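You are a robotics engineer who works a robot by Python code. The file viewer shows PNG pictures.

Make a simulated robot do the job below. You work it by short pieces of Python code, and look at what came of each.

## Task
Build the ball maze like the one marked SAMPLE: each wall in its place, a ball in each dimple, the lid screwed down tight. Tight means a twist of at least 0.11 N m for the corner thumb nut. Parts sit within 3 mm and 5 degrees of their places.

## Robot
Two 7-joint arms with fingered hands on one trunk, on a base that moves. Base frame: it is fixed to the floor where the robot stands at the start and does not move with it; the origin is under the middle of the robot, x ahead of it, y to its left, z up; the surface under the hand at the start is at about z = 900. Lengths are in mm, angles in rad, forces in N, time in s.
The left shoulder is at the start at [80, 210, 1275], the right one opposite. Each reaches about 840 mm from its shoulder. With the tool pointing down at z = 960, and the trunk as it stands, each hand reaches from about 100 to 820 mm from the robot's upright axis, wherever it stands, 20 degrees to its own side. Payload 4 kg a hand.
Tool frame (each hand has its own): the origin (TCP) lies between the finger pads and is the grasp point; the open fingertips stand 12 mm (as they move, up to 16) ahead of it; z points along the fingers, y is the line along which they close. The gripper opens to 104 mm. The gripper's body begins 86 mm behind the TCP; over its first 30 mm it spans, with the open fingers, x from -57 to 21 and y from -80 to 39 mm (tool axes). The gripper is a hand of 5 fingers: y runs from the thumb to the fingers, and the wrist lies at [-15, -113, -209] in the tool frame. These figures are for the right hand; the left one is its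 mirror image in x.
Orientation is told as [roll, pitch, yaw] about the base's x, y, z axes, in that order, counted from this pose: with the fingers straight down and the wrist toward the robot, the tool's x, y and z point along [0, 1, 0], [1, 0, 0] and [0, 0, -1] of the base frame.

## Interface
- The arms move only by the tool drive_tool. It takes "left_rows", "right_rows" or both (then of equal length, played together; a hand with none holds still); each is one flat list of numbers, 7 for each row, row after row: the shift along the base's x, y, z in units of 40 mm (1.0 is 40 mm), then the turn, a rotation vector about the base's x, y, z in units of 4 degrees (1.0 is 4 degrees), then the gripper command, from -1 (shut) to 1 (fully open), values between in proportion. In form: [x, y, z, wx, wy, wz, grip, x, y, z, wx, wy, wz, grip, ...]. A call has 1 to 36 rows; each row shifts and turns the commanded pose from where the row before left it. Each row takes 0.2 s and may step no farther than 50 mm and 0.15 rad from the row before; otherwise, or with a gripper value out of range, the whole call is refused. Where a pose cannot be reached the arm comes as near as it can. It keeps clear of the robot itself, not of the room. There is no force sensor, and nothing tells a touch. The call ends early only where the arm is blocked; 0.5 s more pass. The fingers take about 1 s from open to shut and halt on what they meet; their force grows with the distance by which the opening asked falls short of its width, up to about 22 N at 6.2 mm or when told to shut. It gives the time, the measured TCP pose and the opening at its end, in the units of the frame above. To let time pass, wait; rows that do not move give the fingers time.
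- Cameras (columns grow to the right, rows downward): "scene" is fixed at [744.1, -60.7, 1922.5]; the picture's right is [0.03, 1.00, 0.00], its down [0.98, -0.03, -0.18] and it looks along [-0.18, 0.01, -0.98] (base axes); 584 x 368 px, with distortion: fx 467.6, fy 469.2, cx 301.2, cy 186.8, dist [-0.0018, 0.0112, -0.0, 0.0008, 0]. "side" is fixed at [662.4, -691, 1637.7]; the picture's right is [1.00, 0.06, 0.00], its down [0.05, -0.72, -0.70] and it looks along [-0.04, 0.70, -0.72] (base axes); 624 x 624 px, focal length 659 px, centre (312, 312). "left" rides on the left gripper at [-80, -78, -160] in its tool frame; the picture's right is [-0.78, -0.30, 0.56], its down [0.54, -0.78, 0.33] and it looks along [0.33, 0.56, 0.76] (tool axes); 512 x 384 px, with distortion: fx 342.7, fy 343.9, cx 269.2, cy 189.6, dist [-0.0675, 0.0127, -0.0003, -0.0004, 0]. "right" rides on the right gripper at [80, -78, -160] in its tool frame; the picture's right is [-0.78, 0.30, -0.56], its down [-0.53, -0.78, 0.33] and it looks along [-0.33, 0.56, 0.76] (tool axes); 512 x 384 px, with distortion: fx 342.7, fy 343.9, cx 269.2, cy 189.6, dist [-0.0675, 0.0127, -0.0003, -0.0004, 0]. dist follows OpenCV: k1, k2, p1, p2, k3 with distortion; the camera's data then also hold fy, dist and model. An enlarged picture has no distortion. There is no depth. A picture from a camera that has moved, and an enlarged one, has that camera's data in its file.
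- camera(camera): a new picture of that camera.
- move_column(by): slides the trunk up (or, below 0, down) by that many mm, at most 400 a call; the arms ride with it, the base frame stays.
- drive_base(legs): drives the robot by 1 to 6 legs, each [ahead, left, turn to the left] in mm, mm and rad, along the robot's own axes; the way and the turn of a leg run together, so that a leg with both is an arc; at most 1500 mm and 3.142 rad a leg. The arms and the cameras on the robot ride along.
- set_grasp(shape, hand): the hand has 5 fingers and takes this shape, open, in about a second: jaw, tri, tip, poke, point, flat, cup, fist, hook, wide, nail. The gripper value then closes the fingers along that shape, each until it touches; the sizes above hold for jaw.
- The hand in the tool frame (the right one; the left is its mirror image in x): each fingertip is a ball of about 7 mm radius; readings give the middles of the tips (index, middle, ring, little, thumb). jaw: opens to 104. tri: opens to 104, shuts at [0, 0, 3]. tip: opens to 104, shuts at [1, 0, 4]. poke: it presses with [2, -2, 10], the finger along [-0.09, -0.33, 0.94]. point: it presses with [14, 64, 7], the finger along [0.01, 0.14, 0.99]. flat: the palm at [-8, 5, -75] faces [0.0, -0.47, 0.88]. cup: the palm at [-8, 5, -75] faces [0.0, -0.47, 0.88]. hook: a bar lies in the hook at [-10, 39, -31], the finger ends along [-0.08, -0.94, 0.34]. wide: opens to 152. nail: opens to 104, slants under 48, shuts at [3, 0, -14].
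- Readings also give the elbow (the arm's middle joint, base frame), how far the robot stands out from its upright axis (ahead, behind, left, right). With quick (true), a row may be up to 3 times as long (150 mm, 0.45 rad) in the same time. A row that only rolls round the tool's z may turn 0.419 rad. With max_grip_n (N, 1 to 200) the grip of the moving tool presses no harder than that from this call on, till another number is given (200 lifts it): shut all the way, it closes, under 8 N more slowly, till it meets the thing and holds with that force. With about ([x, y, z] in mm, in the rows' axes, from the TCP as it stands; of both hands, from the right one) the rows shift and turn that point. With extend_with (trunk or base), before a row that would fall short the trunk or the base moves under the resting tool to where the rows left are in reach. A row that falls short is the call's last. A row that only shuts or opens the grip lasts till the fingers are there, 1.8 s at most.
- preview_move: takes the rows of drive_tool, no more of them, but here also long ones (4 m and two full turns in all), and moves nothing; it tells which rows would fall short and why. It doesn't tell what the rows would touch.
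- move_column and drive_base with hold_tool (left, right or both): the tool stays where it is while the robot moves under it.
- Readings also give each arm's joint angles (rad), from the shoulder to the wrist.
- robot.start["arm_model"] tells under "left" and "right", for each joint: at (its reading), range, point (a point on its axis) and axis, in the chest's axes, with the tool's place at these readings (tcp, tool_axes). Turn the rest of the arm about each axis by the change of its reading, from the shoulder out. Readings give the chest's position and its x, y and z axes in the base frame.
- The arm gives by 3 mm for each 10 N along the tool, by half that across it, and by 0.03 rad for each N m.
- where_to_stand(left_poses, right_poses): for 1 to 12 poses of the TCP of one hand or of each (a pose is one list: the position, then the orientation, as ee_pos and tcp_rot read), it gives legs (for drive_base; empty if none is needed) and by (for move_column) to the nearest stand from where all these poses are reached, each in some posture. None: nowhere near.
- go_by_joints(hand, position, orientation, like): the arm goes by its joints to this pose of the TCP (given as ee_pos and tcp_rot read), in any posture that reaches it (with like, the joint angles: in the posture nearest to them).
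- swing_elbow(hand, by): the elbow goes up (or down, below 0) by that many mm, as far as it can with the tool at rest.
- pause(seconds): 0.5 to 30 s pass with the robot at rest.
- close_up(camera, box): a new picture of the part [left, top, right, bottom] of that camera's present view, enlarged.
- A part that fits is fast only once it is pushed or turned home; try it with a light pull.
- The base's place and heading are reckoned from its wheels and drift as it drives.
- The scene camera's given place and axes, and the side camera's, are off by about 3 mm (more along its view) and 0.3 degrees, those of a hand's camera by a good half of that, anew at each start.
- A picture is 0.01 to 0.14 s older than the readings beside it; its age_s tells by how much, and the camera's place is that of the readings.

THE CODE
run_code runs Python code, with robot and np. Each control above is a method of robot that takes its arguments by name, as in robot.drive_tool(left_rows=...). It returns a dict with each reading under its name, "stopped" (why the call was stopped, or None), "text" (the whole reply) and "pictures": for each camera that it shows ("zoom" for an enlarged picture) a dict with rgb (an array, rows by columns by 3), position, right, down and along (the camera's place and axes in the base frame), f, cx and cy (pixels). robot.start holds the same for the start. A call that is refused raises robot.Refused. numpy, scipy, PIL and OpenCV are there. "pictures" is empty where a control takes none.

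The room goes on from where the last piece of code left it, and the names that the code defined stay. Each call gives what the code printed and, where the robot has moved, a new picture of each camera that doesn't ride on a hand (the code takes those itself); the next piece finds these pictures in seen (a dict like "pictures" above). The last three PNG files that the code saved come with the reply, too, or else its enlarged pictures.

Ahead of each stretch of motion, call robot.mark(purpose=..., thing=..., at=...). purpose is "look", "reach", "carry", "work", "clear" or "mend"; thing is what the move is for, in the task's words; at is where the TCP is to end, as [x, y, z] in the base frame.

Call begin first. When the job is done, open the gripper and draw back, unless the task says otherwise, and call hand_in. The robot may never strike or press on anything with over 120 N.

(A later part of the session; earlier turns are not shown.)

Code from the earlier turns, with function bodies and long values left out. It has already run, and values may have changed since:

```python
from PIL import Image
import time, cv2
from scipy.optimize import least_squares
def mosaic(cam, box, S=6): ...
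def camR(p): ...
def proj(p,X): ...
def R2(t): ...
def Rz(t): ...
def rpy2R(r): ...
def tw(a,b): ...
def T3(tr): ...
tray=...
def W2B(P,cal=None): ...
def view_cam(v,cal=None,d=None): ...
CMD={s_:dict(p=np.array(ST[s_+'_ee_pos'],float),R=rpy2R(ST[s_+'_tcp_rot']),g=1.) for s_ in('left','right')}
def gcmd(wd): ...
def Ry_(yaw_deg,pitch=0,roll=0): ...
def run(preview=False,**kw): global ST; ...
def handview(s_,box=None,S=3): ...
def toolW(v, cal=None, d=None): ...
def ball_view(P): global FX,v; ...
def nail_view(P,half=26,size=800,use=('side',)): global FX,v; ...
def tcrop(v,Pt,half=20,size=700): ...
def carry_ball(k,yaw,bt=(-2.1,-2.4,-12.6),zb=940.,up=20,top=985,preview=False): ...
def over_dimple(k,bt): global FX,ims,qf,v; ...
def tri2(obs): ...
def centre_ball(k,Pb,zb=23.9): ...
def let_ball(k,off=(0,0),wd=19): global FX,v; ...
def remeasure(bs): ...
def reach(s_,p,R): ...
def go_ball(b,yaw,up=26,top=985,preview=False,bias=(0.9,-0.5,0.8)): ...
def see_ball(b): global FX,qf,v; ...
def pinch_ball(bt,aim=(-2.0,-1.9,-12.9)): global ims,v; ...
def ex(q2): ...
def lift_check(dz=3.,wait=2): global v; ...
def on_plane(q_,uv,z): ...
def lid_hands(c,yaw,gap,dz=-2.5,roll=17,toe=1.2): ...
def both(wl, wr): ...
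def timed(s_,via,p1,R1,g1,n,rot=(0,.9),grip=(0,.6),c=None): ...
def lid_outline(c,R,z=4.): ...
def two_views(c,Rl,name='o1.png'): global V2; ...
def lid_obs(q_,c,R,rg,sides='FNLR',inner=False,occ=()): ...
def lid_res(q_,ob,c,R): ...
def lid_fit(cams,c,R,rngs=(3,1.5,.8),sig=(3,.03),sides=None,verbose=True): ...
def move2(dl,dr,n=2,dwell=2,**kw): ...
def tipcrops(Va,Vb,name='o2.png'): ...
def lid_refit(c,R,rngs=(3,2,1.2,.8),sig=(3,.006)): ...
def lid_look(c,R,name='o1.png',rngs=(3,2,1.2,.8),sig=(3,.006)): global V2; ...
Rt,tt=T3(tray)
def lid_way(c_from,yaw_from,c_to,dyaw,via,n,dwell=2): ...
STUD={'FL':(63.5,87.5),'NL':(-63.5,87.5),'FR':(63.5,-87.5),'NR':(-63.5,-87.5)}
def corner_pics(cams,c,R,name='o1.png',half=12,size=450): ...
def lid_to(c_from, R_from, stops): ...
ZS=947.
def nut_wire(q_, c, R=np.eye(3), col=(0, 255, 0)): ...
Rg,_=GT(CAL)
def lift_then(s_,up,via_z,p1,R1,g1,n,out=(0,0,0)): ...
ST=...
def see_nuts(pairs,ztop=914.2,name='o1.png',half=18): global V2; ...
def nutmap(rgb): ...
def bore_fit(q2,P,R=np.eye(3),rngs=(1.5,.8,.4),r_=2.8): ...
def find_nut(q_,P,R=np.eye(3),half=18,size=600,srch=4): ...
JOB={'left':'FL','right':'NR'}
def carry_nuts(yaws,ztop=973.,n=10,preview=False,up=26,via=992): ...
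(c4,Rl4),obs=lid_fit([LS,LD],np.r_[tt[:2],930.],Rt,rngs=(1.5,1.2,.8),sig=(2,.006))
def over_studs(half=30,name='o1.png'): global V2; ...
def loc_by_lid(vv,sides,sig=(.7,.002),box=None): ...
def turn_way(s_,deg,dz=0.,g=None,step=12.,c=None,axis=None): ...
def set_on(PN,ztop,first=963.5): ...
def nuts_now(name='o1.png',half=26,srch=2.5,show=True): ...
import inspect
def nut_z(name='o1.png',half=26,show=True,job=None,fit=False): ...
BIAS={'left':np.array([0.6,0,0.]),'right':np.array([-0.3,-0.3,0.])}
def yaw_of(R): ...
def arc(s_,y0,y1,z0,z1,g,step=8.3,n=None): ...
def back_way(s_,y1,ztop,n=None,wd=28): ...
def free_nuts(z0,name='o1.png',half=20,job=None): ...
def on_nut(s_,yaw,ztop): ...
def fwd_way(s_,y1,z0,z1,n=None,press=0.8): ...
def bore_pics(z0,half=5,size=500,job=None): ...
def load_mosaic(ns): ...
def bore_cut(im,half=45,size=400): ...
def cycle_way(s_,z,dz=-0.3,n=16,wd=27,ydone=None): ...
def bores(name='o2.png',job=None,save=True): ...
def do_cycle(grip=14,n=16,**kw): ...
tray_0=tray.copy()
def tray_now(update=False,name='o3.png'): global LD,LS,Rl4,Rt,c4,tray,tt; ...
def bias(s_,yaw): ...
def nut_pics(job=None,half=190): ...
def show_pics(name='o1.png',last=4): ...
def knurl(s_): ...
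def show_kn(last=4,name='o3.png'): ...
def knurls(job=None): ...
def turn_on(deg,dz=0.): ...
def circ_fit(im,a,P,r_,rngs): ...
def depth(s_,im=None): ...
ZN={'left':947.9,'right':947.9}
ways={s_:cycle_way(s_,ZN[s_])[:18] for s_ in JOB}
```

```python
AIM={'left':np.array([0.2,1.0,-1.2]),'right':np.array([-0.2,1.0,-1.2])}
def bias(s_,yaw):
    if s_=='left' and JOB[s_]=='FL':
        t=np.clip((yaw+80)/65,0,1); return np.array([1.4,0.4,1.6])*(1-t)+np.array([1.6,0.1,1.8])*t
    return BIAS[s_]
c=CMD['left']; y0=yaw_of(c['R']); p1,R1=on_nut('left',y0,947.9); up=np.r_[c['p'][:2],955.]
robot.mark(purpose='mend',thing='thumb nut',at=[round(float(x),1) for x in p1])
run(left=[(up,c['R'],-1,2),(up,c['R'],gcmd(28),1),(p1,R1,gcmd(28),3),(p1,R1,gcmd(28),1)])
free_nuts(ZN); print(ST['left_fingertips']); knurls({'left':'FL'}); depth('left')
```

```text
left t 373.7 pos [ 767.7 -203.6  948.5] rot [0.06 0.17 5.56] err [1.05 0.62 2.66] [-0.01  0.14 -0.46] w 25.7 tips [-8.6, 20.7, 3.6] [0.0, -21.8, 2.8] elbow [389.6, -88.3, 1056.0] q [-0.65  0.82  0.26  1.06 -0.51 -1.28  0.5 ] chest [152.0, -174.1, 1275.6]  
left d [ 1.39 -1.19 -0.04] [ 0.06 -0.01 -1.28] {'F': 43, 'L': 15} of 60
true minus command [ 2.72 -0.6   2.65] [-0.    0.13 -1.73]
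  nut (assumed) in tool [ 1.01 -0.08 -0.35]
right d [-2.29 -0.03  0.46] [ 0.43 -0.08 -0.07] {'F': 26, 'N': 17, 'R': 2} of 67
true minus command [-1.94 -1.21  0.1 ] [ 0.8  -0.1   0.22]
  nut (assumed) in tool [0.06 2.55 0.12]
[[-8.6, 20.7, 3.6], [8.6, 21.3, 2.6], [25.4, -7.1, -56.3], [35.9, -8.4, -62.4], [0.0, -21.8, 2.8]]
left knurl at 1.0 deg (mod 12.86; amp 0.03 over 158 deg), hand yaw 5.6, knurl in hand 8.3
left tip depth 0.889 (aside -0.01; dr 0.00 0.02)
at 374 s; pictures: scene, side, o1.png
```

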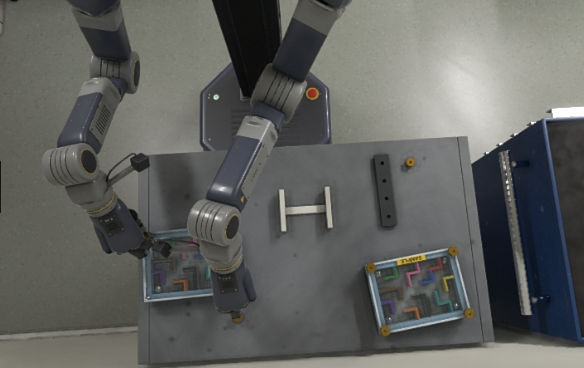

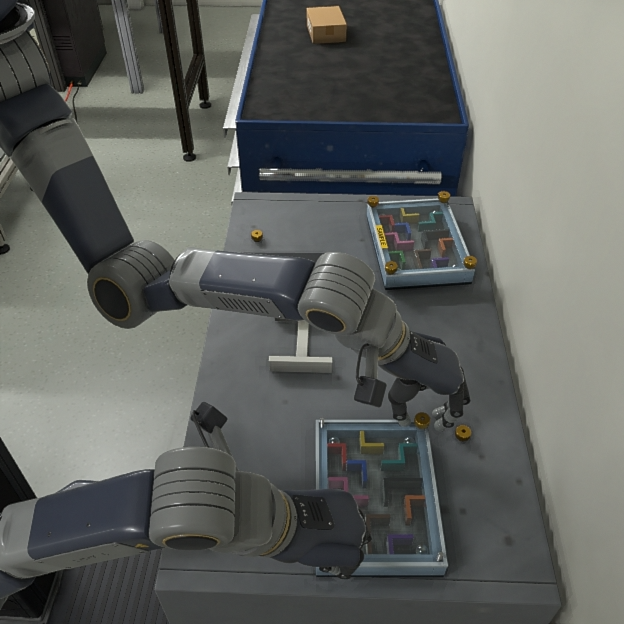

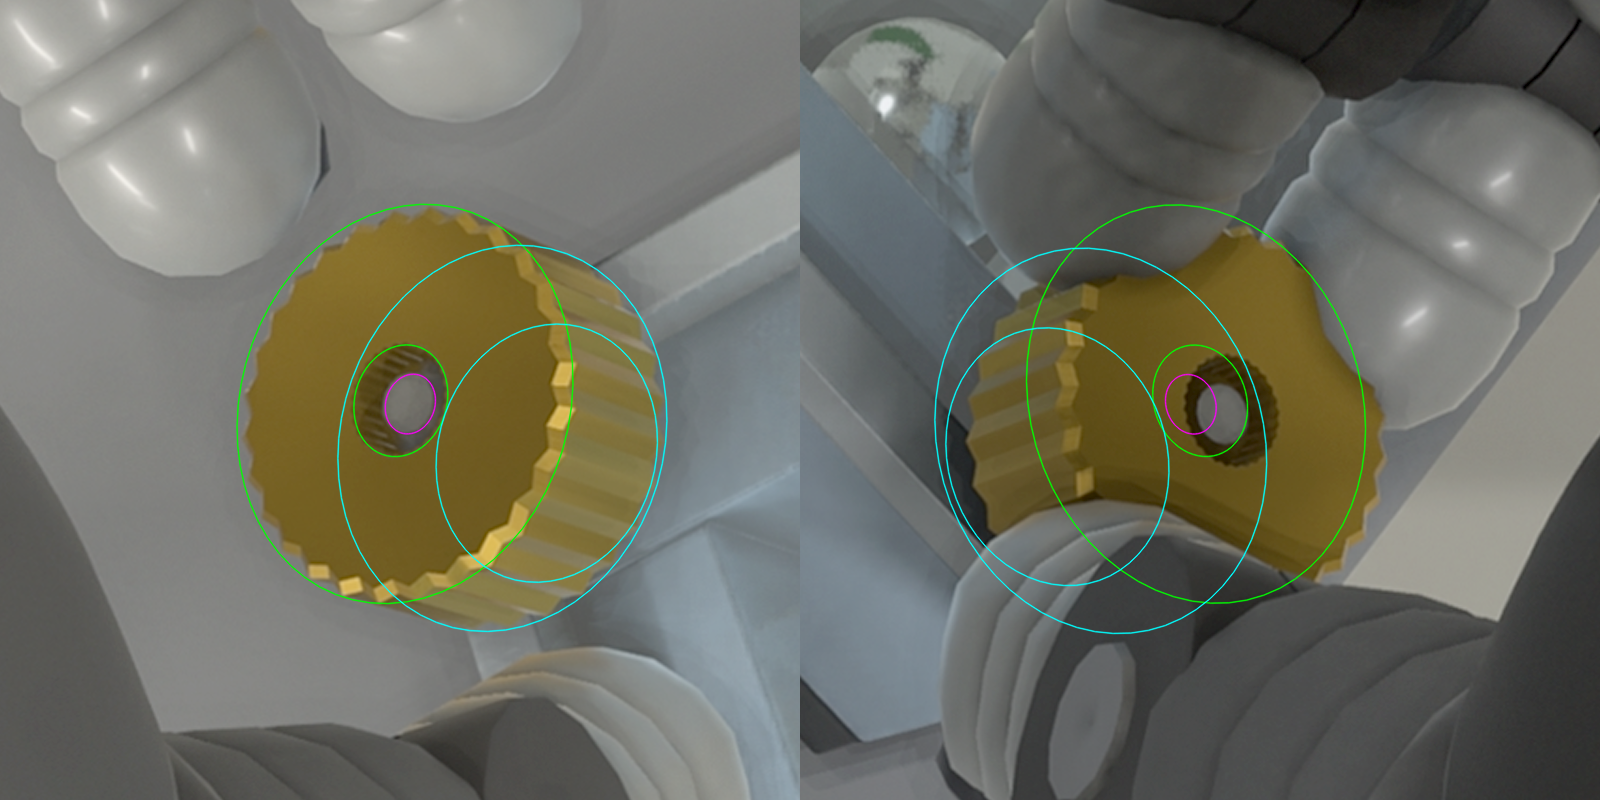

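```python
tray_now(update=True); print({k:tw(*STUD[k]).round(1) for k in STUD})
ZN={'left':947.3,'right':947.8}
y0=yaw_of(CMD['left']['R']); p1,R1=on_nut('left',y0,ZN['left']); pr,Rr=on_nut('right',yaw_of(CMD['right']['R']),ZN['right']); print(p1-CMD['left']['p'],pr-CMD['right']['p'])
```

```text
tray moved [0.66 0.27] 1.41 deg [105, 152] [108, 155]
{'FL': array([ 769.6, -202. ]), 'NL': array([ 642.9, -209.8]), 'FR': array([ 780.3, -376.7]), 'NR': array([ 653.6, -384.5])}
[-1.59  1.72 -0.6 ] [ 2.87 -1.19 -1.3 ]
at 374 s; pictures: o3.png
```

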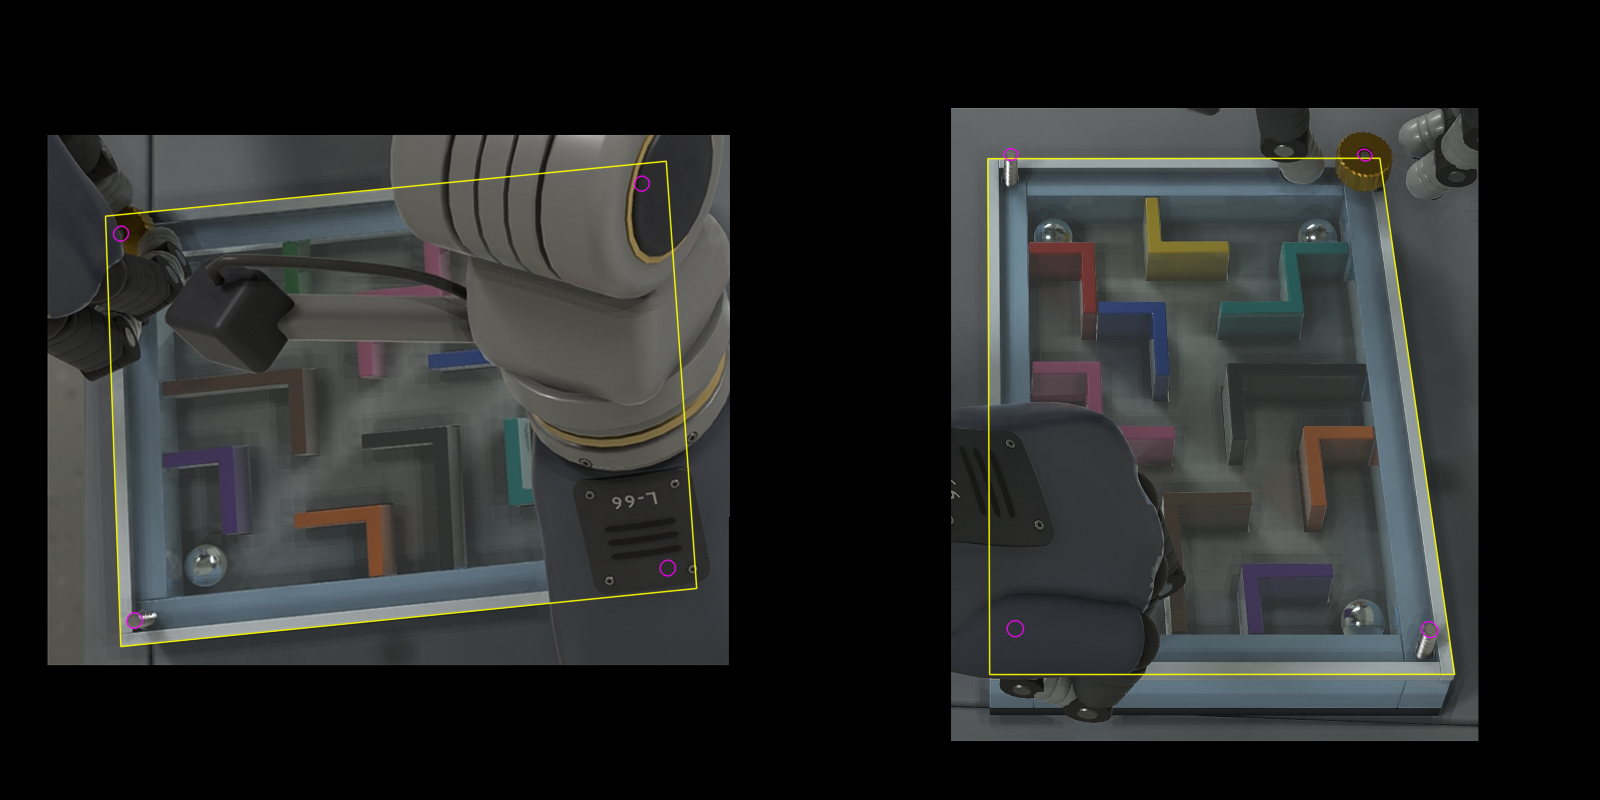

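```python
free_nuts({'left':947.9,'right':947.9})
for s_ in JOB: print(s_,ST[s_+'_ee_pos'],CMD[s_]['p'].round(1),W2B(np.r_[tw(*STUD[JOB[s_]]),947.9]).round(1))
```

```text
left d [-0.11  0.32  0.11] [ 0.   -0.    0.01] {'F': 44, 'L': 15} of 61
true minus command [1.22 0.96 2.8 ] [-0.06  0.14 -0.44]
  nut (assumed) in tool [ 1.19 -0.12 -0.2 ]
right d [-2.32  0.83  0.81] [-0.01 -0.6   0.06] {'F': 28, 'N': 46, 'R': 5} of 82
true minus command [-1.96 -0.35  0.46] [ 0.36 -0.61  0.35]
  nut (assumed) in tool [-2.9   4.48  0.51]
left [767.7, -203.6, 948.5] [ 766.6 -204.2  945.8] [ 767.6 -202.1  948.8]
right [648.4, -384.4, 949.8] [ 648.3 -383.1  948.8] [ 651.6 -384.6  948.8]
at 374 s; pictures: o1.png
```

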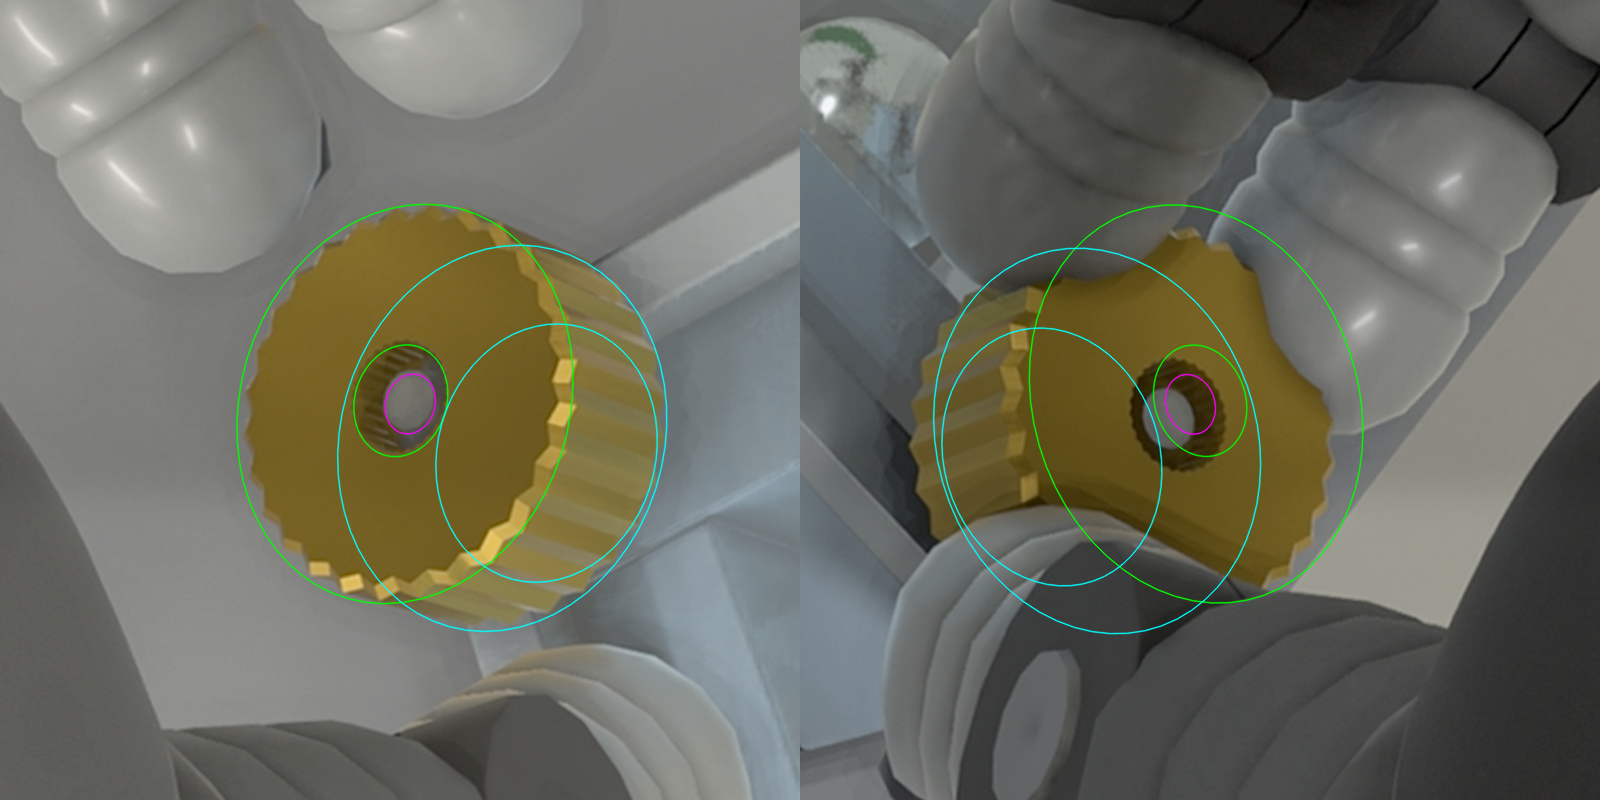

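```python
NT={'left':AIM['left'].copy(),'right':np.array([-1.6,2.4,0.2])}
p1=p1+[0.3,-0.6,-0.6]
robot.mark(purpose='work',thing='thumb nuts',at=[round(float(x),1) for x in p1])
run(left=[(p1,R1,gcmd(28),1),(p1,R1,-1,1)],right=[(CMD['right']['p']-[0,0,.6],CMD['right']['R'],-1,1),(CMD['right']['p']-[0,0,.6],CMD['right']['R'],-1,1)],max_grip_n=200)
def nut_in_tool(s_):
    vv=handview(s_,[225,200,345,320] if s_=='left' else [190,200,310,320],6); im=view_cam(vv,d=vv['d']); a=cv2.GaussianBlur(im['rgb'].astype(np.float32),(0,0),.7); ratio=(a[...,0]+4)/(a[...,2]+4)
    c=bore_cut(im['rgb'])+([-14,-4] if s_=='left' else [14,-4]); yy,xx=np.mgrid[:a.shape[0],:a.shape[1]]
    m=((ratio<1.45)&(np.hypot(xx-c[0],yy-c[1])<42)).astype(np.uint8); g=a.mean(2); m&=(g>0.72*np.percentile(g[m>0],90)).astype(np.uint8)
    m=cv2.morphologyEx(m,cv2.MORPH_OPEN,cv2.getStructuringElement(cv2.MORPH_ELLIPSE,(15,15))); n,lab,st,ce=cv2.connectedComponentsWithStats(m); u=ce[1+st[1:,4].argmax()]
    Rv,tv=toolW(vv); P=on_plane(im,u,ZS)+[0,0,.9]; r=Rv.T@(P-tv); print(s_,'nut in tool',r.round(2)); return r
for s_ in JOB: nut_in_tool(s_); depth(s_)
knurls(); bores();
```

```text
left t 375.1 pos [ 766.7 -200.6  947.4] rot [0.06 0.17 5.56] err [1.35 2.49 2.76] [-0.01  0.14 -0.47] w 13.0 tips [-8.5, 14.9, 4.5] [-0.1, -14.3, 2.7] elbow [389.9, -88.8, 1055.0] q [-0.65  0.81  0.27  1.07 -0.5  -1.28  0.5 ] chest [151.7, -173.6, 1275.6]  
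right t 375.1 pos [ 647.2 -384.7  948.5] rot [ 0.29 -0.17 21.26] err [-1.13 -1.57  0.32] [ 0.28 -0.1   0.24] w 10.4 tips [8.1, 11.7, 4.4] [-0.6, -11.2, 2.9] elbow [297.2, -439.2, 989.7] q [ 0.59  0.36 -0.5   1.8   0.43 -1.5  -0.33] chest [151.7, -173.6, 1275.6]  
left nut in tool [-0.68  1.24 -2.22]
left tip depth 0.890 (aside -0.00; dr 0.01 0.04)
right nut in tool [-2.42  3.19 -0.57]
right tip depth 0.873 (aside -0.01; dr 0.01 0.01)
left knurl at 0.8 deg (mod 12.86; amp 0.07 over 217 deg), hand yaw 5.6, knurl in hand 8.1
right knurl at 3.1 deg (mod 12.86; amp 0.17 over 34 deg), hand yaw 21.3, knurl in hand 7.6
at 375 s; pictures: scene, side, o2.png
```

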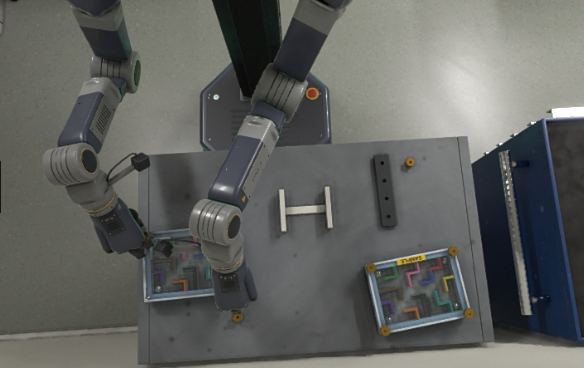

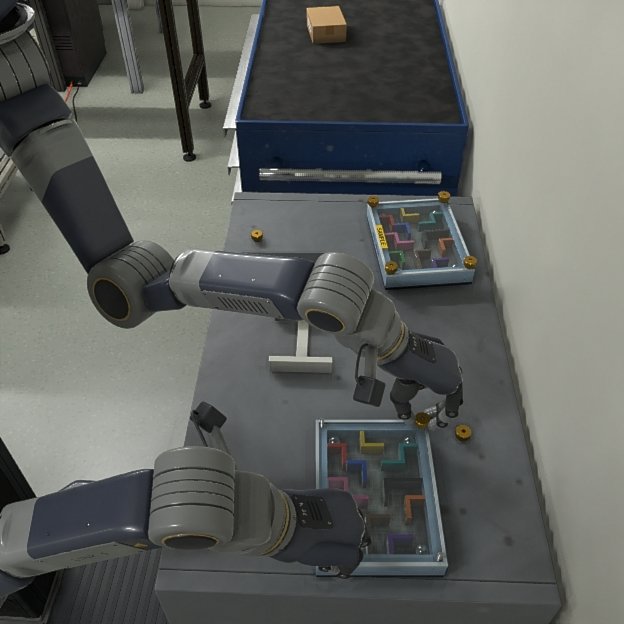

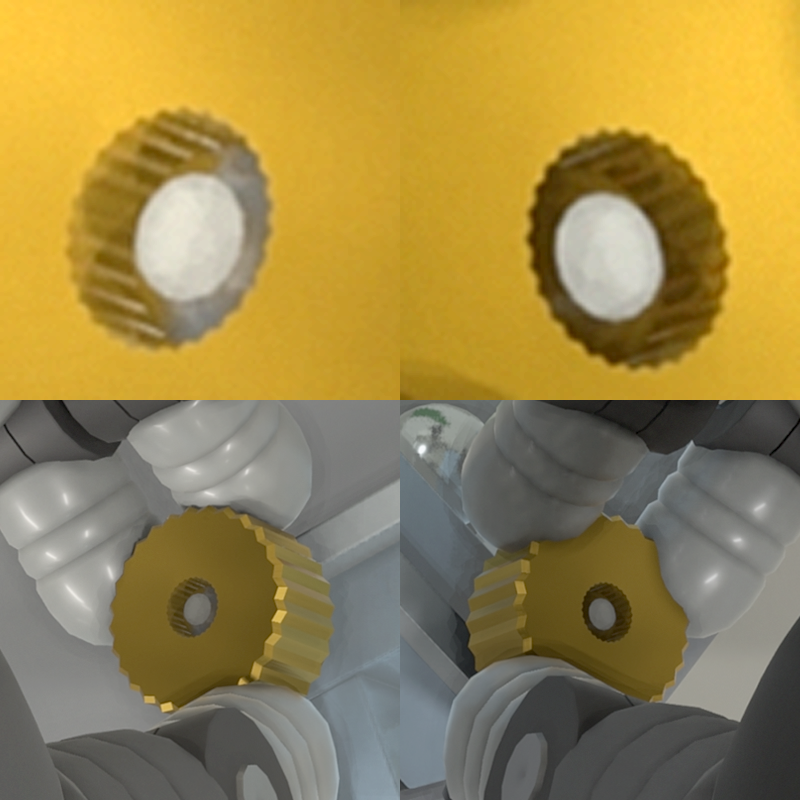

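```python
NT={'left':np.array([-0.5,1.2,-2.]),'right':np.array([-2.0,2.8,-0.5])}
def turn_nt(deg,dz={},job=None):
    run(**{s_:turn_way(s_,-deg,dz.get(s_,0.),step=7.) for s_ in (job or JOB)},max_grip_n=200)
    knurls(job)
    for s_ in (job or JOB): nut_in_tool(s_); depth(s_)
turn_nt(32.1,{'right':-.6}); show_kn(2); bores();
```

```text
left t 376.6 pos [ 766.9 -200.4  946.4] rot [  0.     0.17 -26.36] err [1.16 2.09 1.76] [ 0.03  0.11 -0.28] w 12.0 tips [-8.5, 14.9, 4.5] [-0.9, -13.1, 3.6] elbow [397.7, -65.9, 1049.2] q [-0.52  0.78  0.26  1.11 -0.08 -1.24 -0.19] chest [152.6, -172.7, 1275.4]  
right t 376.6 pos [ 649.1 -382.1  947.8] rot [  0.4    0.   -11.12] err [-0.2  -0.6   0.22] [ 0.35 -0.12 -0.03] w 10.1 tips [8.9, 9.8, 2.9] [-2.5, -11.6, 2.8] elbow [291.9, -422.0, 983.0] q [ 0.42  0.3  -0.52  1.87 -0.04 -1.51  0.31] chest [152.6, -172.7, 1275.4]  
left knurl at 4.8 deg (mod 12.86; amp 0.05 over 179 deg), hand yaw -26.4, knurl in hand 5.5
right knurl at 8.1 deg (mod 12.86; amp 0.07 over 52 deg), hand yaw -11.1, knurl in hand 6.3
left nut in tool [-1.29  1.58 -2.49]
left tip depth 0.858 (aside -0.01; dr 0.02 0.05)
right nut in tool [-1.49  1.93 -1.34]
right tip depth 0.820 (aside -0.00; dr 0.01 0.01)
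at 377 s; pictures: scene, side, o3.png, o2.png
```

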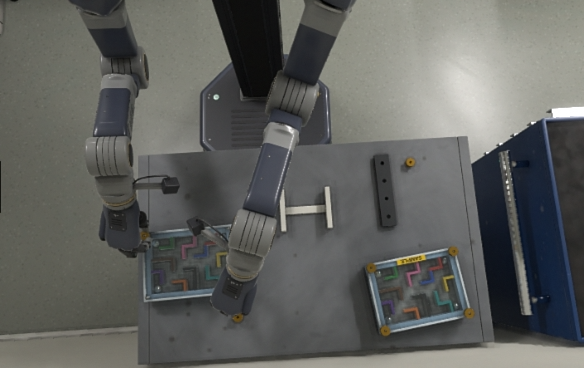

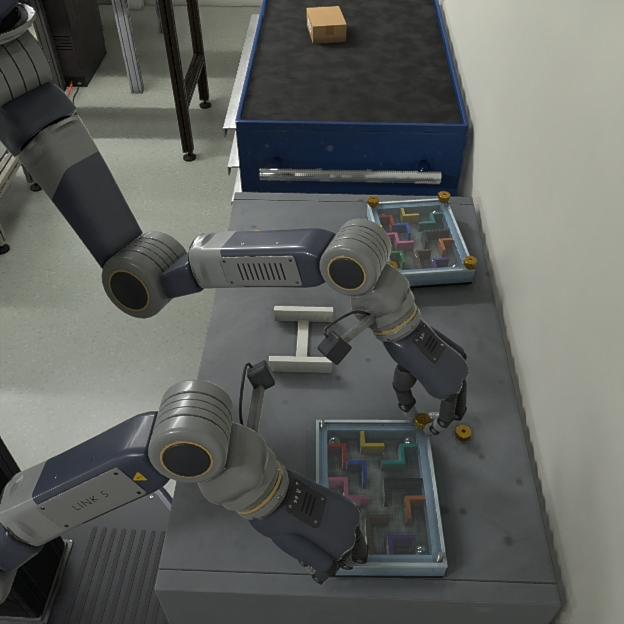

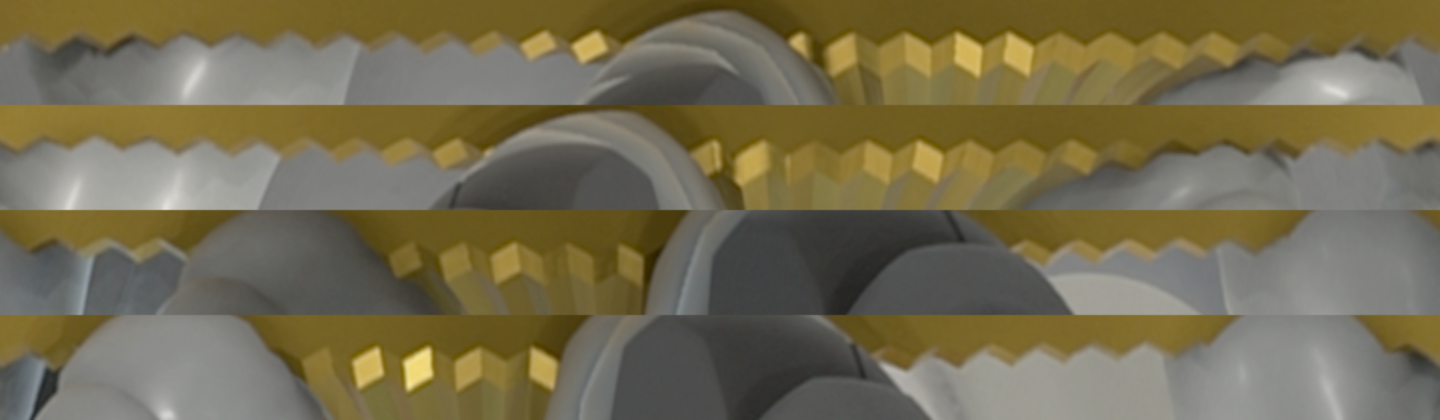

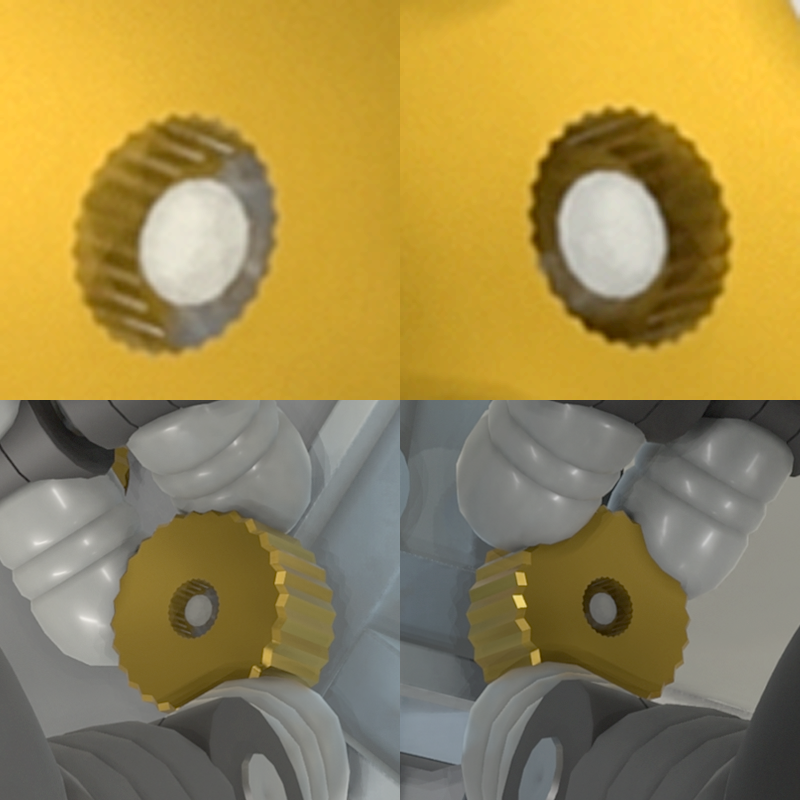

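```python
NT={'left':np.array([-1.0,1.4,-2.4]),'right':np.array([-1.5,1.9,-1.3])}
turn_nt(28.9); show_kn(3); bores();
```

```text
left t 378.1 pos [ 771.1 -202.8  947. ] rot [ -0.11  -0.34 -55.23] err [ 4.53 -0.52  2.36] [-0.39 -0.14 -0.26] w 8.7 tips [-6.9, 6.0, 1.3] [3.5, 2.2, -3.1] elbow [429.7, -50.0, 1069.8] q [-0.39  0.88  0.25  0.94  0.26 -1.33 -0.78] chest [154.4, -173.4, 1275.5]  
right t 378.1 pos [ 652.8 -381.4  947.6] rot [  0.34  -0.06 -40.16] err [ 2.42 -0.44  0.02] [ 0.18 -0.31 -0.18] w 8.9 tips [8.3, 10.0, 2.6] [7.7, 7.0, -3.9] elbow [320.3, -416.8, 991.3] q [ 0.27  0.39 -0.57  1.78 -0.33 -1.72  0.89] chest [154.4, -173.4, 1275.5]  
left knurl at 10.2 deg (mod 12.86; amp 0.05 over 104 deg), hand yaw -55.2, knurl in hand 1.1
right knurl at 3.4 deg (mod 12.86; amp 0.14 over 59 deg), hand yaw -40.2, knurl in hand 5.0
left nut in tool [ -9.63 -11.37  -1.55]
left tip depth 0.843 (aside -0.00; dr 0.02 0.04)
right nut in tool [ -7.63 -14.31  -1.12]
right tip depth 0.815 (aside 0.01; dr 0.02 0.03)
at 379 s; pictures: scene, side, o3.png, o2.png
```

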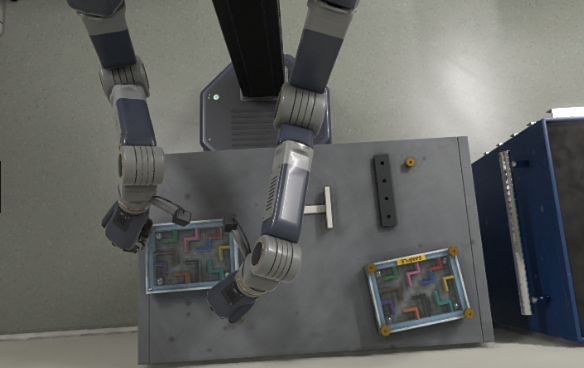

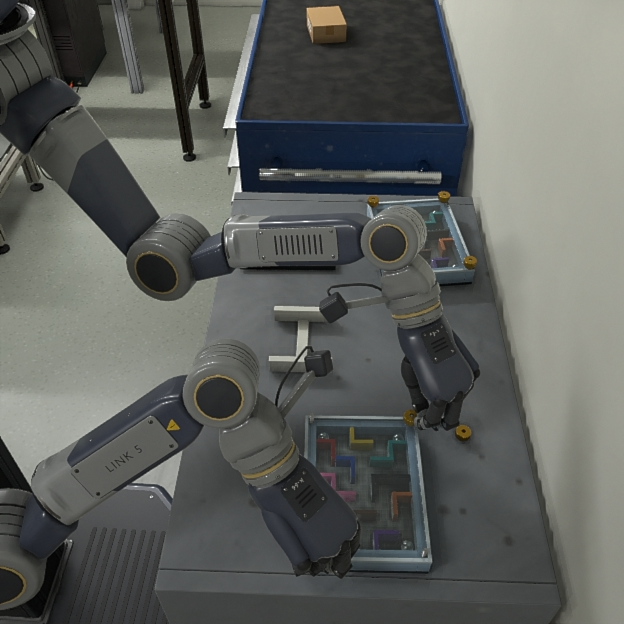

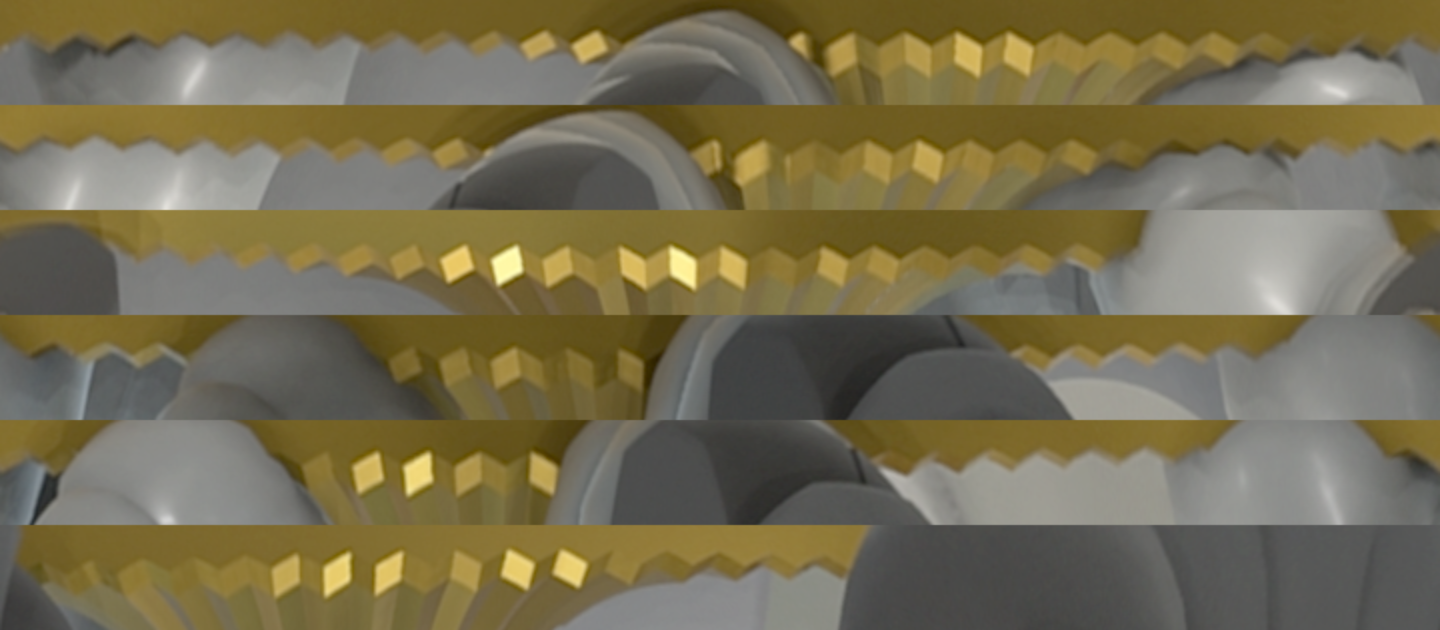

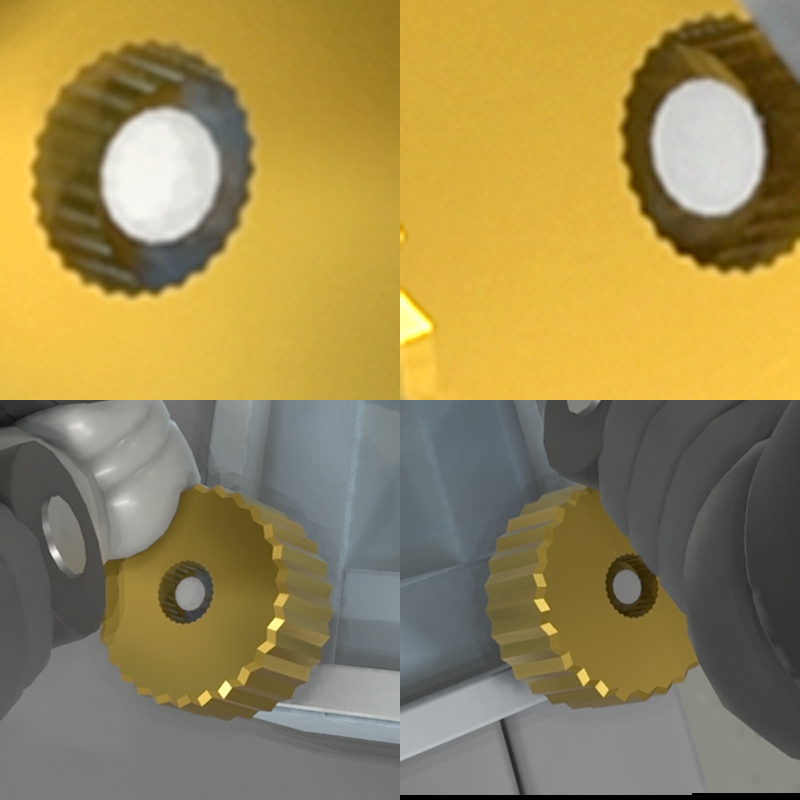

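```python
print({k:ST[k] for k in ST if 'finger' in k})
def shift_tray(x):
    global c4,Rl4,tray,Rt,tt
    c,R=c4+[x[0],x[1],0],Rz(x[2])@Rl4; tray=tray.copy(); tray[:2]=c[:2]+R2(x[2])@(tray[:2]-c4[:2]); tray[2]+=x[2]; c4,Rl4=c,R; Rt,tt=T3(tray)
NP={}
for s_ in JOB:
    r=nut_in_tool(s_); R=rpy2R(ST[s_+'_tcp_rot']); NP[s_]=np.array(ST[s_+'_ee_pos'])+R@r; NP[s_]=NP[s_]-(W2B(NP[s_])-NP[s_]); print(NP[s_].round(1),tw(*STUD[JOB[s_]]).round(1))
a0=tw(*STUD['FL'])-tw(*STUD['NR']); a1=(NP['left']-NP['right'])[:2]; dth=np.arctan2(a1[1],a1[0])-np.arctan2(a0[1],a0[0]); dc=(NP['left']+NP['right'])[:2]/2-tray[:2]; print(dc,np.degrees(dth),np.linalg.norm(a0),np.linalg.norm(a1))
shift_tray([dc[0],dc[1],dth])
exec(inspect.getsource(tray_now).replace("[132,220,242,305]","[132,208,246,305]").replace("[305,405,455,585]","[285,400,455,585]"))
tray_now(update=True); print(tray[:2]-tray_0[:2],np.degrees(tray[2]-tray_0[2]))
```

```text
{'left_fingertips': [[-6.9, 6.0, 1.3], [8.9, 5.7, 0.9], [25.3, -4.2, -66.1], [37.3, -5.9, -70.1], [3.5, 2.2, -3.1]], 'right_fingertips': [[8.3, 10.0, 2.6], [-9.0, 1.0, -2.9], [-24.8, -4.3, -65.9], [-36.7, -6.4, -70.8], [7.7, 7.0, -3.9]]}
left nut in tool [ -9.63 -11.37  -1.55]
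[ 758.7 -198.9  947.6] [ 769.6 -202. ]
right nut in tool [ -7.63 -14.33  -1.12]
[ 638.9 -377.9  947.8] [ 653.6 -384.5]
[-12.8    4.85] -1.3297093959511588 216.22673285234652 215.4167752401973
tray moved [-2.31 -0.36] 0.31 deg [137, 153] [144, 156]
[-15.33   4.91] 0.9888504577057325
at 379 s; pictures: o3.png
```

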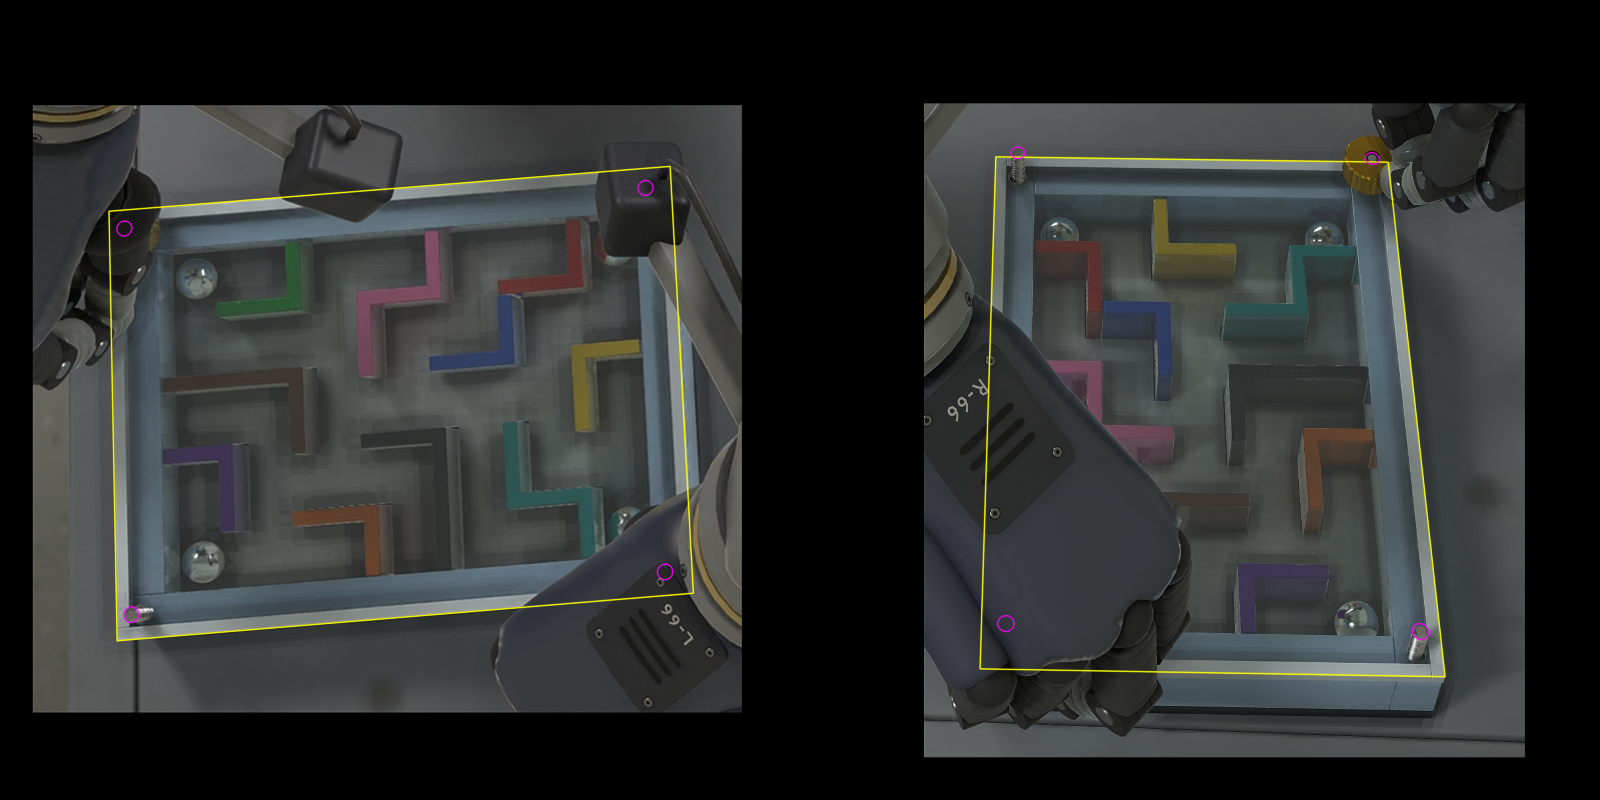

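```python
def bias(s_,yaw):
    if s_=='left' and JOB[s_]=='FL': return np.array([1.4,0.9,2.3])
    return BIAS[s_]
BIAS['right']=np.array([-0.8,-0.6,0.3])
AIM={'left':np.array([0.6,1.0,-1.5]),'right':np.array([0.4,1.0,-1.5])}
ZN={'left':947.8,'right':947.8}; ways={}
for s_,yw in(('left',-18),('right',-16)):
    c=CMD[s_]; y0=yaw_of(c['R']); p1,R1=on_nut(s_,yw,ZN[s_]); g=gcmd(30); Ry=lambda t:Rg.T@Ry_(y0+(yw-y0)*t); p0=c['p']
    mix=lambda t,z:np.r_[p0[:2]+(p1-p0)[:2]*t,p1[2]+z]
    ways[s_]=[(mix(0,8),Ry(0),-1,1),(mix(0,16),Ry(.1),-1,1),(mix(.2,19),Ry(.3),gcmd(12),1),(mix(.55,20),Ry(.5),g,1),(mix(.85,19),Ry(.7),g,1),(mix(1,17),Ry(.9),g,1),(mix(1,12),Ry(1),g,1),(mix(1,6),R1,g,1),(mix(1,1.5),R1,g,1),(p1,R1,g,1)]
robot.mark(purpose='mend',thing='thumb nuts',at=[round(float(x),1) for x in ways['right'][-1][0]])
run(**ways)
free_nuts(ZN); knurls()
for s_ in JOB: nut_in_tool(s_); depth(s_)
```

```text
left t 381.2 pos [ 752.2 -199.6  946.6] rot [ -0.17   0.23 -18.05] err [0.59 0.2  1.65] [-0.14  0.23 -0.05] w 29.7 tips [-8.5, 22.0, 4.3] [0.2, -23.5, 3.4] elbow [383.3, -70.5, 1040.2] q [-0.57  0.74  0.27  1.2  -0.18 -1.26 -0.01] chest [151.5, -173.1, 1274.9]  
right t 381.2 pos [ 634.7 -379.   947.1] rot [  0.17   0.   -16.04] err [ 0.08 -0.48  0.21] [ 0.12 -0.09 -0.05] w 27.8 tips [8.9, 21.2, 3.8] [0.0, -22.8, 2.9] elbow [280.8, -419.0, 980.1] q [ 0.42  0.26 -0.56  1.92 -0.12 -1.55  0.41] chest [151.5, -173.1, 1274.9]  
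left d [ 1.21 -0.38  0.28] [ 0.07  0.   -0.34] {'F': 41, 'L': 20} of 62
true minus command [ 2.76 -0.22  1.7 ] [-0.1   0.28 -0.45]
  nut (assumed) in tool [ 1.23 -0.65 -2.1 ]
right d [-0.93 -0.43  0.6 ] [ 0.01 -0.06 -0.11] {'F': 11, 'N': 27, 'R': 29} of 69
true minus command [-0.85 -1.45  0.97] [ 0.19 -0.11 -0.21]
  nut (assumed) in tool [ 1.24  0.82 -0.82]
left knurl at 6.8 deg (mod 12.86; amp 0.08 over 223 deg), hand yaw -18.0, knurl in hand 12.0
right knurl at 5.2 deg (mod 12.86; amp 0.08 over 217 deg), hand yaw -16.0, knurl in hand 8.4
left nut in tool [ 1.14 -0.66 -2.48]
left tip depth 0.927 (aside 0.00; dr 0.02 0.04)
right nut in tool [ 0.51  0.58 -1.52]
right tip depth 0.929 (aside -0.00; dr 0.03 0.06)
at 381 s; pictures: scene, side, o1.png
```

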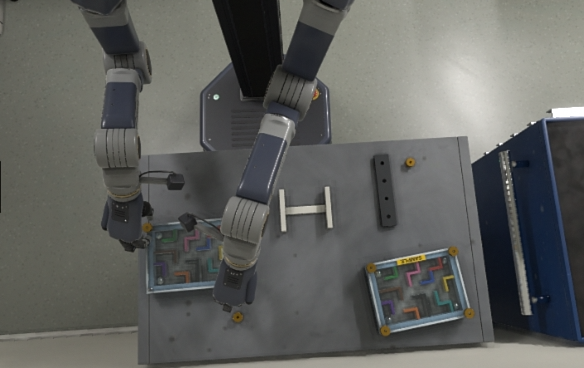

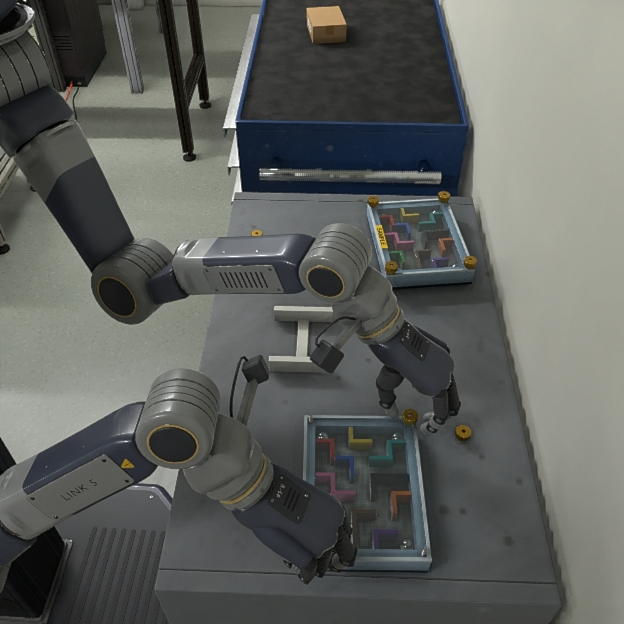

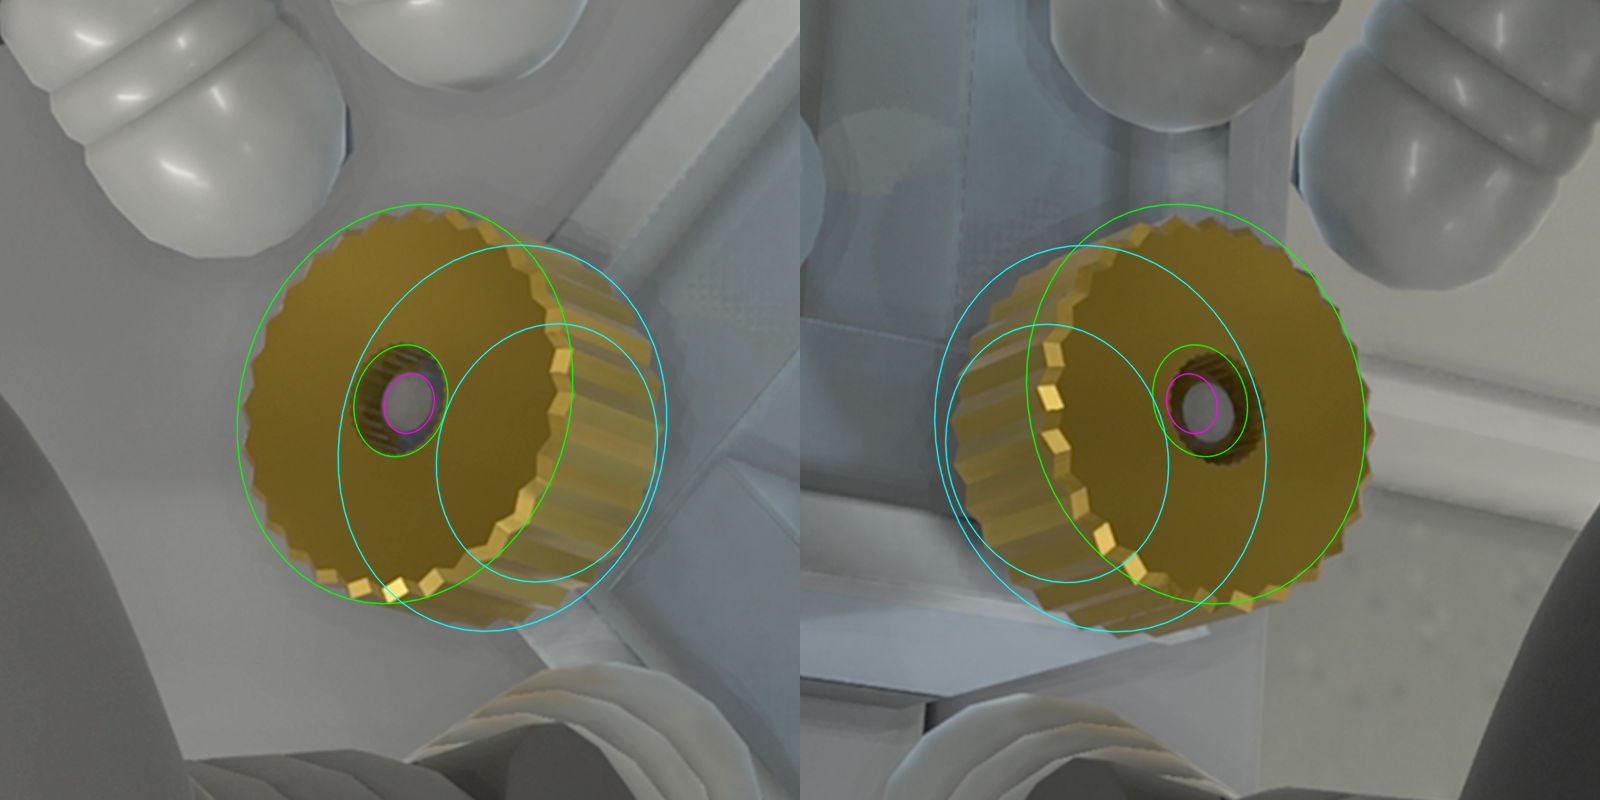

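```python
a=bores(save=False)
ST=robot.pause(seconds=2); knurls()
for s_ in JOB: depth(s_)
b=bores(save=False); Image.fromarray(np.hstack([a,b])).save('o2.png'); show_kn(4)
```

```text
left knurl at 6.8 deg (mod 12.86; amp 0.08 over 222 deg), hand yaw -18.0, knurl in hand 12.0
right knurl at 5.3 deg (mod 12.86; amp 0.08 over 217 deg), hand yaw -16.0, knurl in hand 8.5
left tip depth 0.925 (aside 0.00; dr 0.02 0.05)
right tip depth 0.920 (aside 0.00; dr 0.03 0.06)
at 383 s; pictures: scene, side, o2.png, o3.png
```

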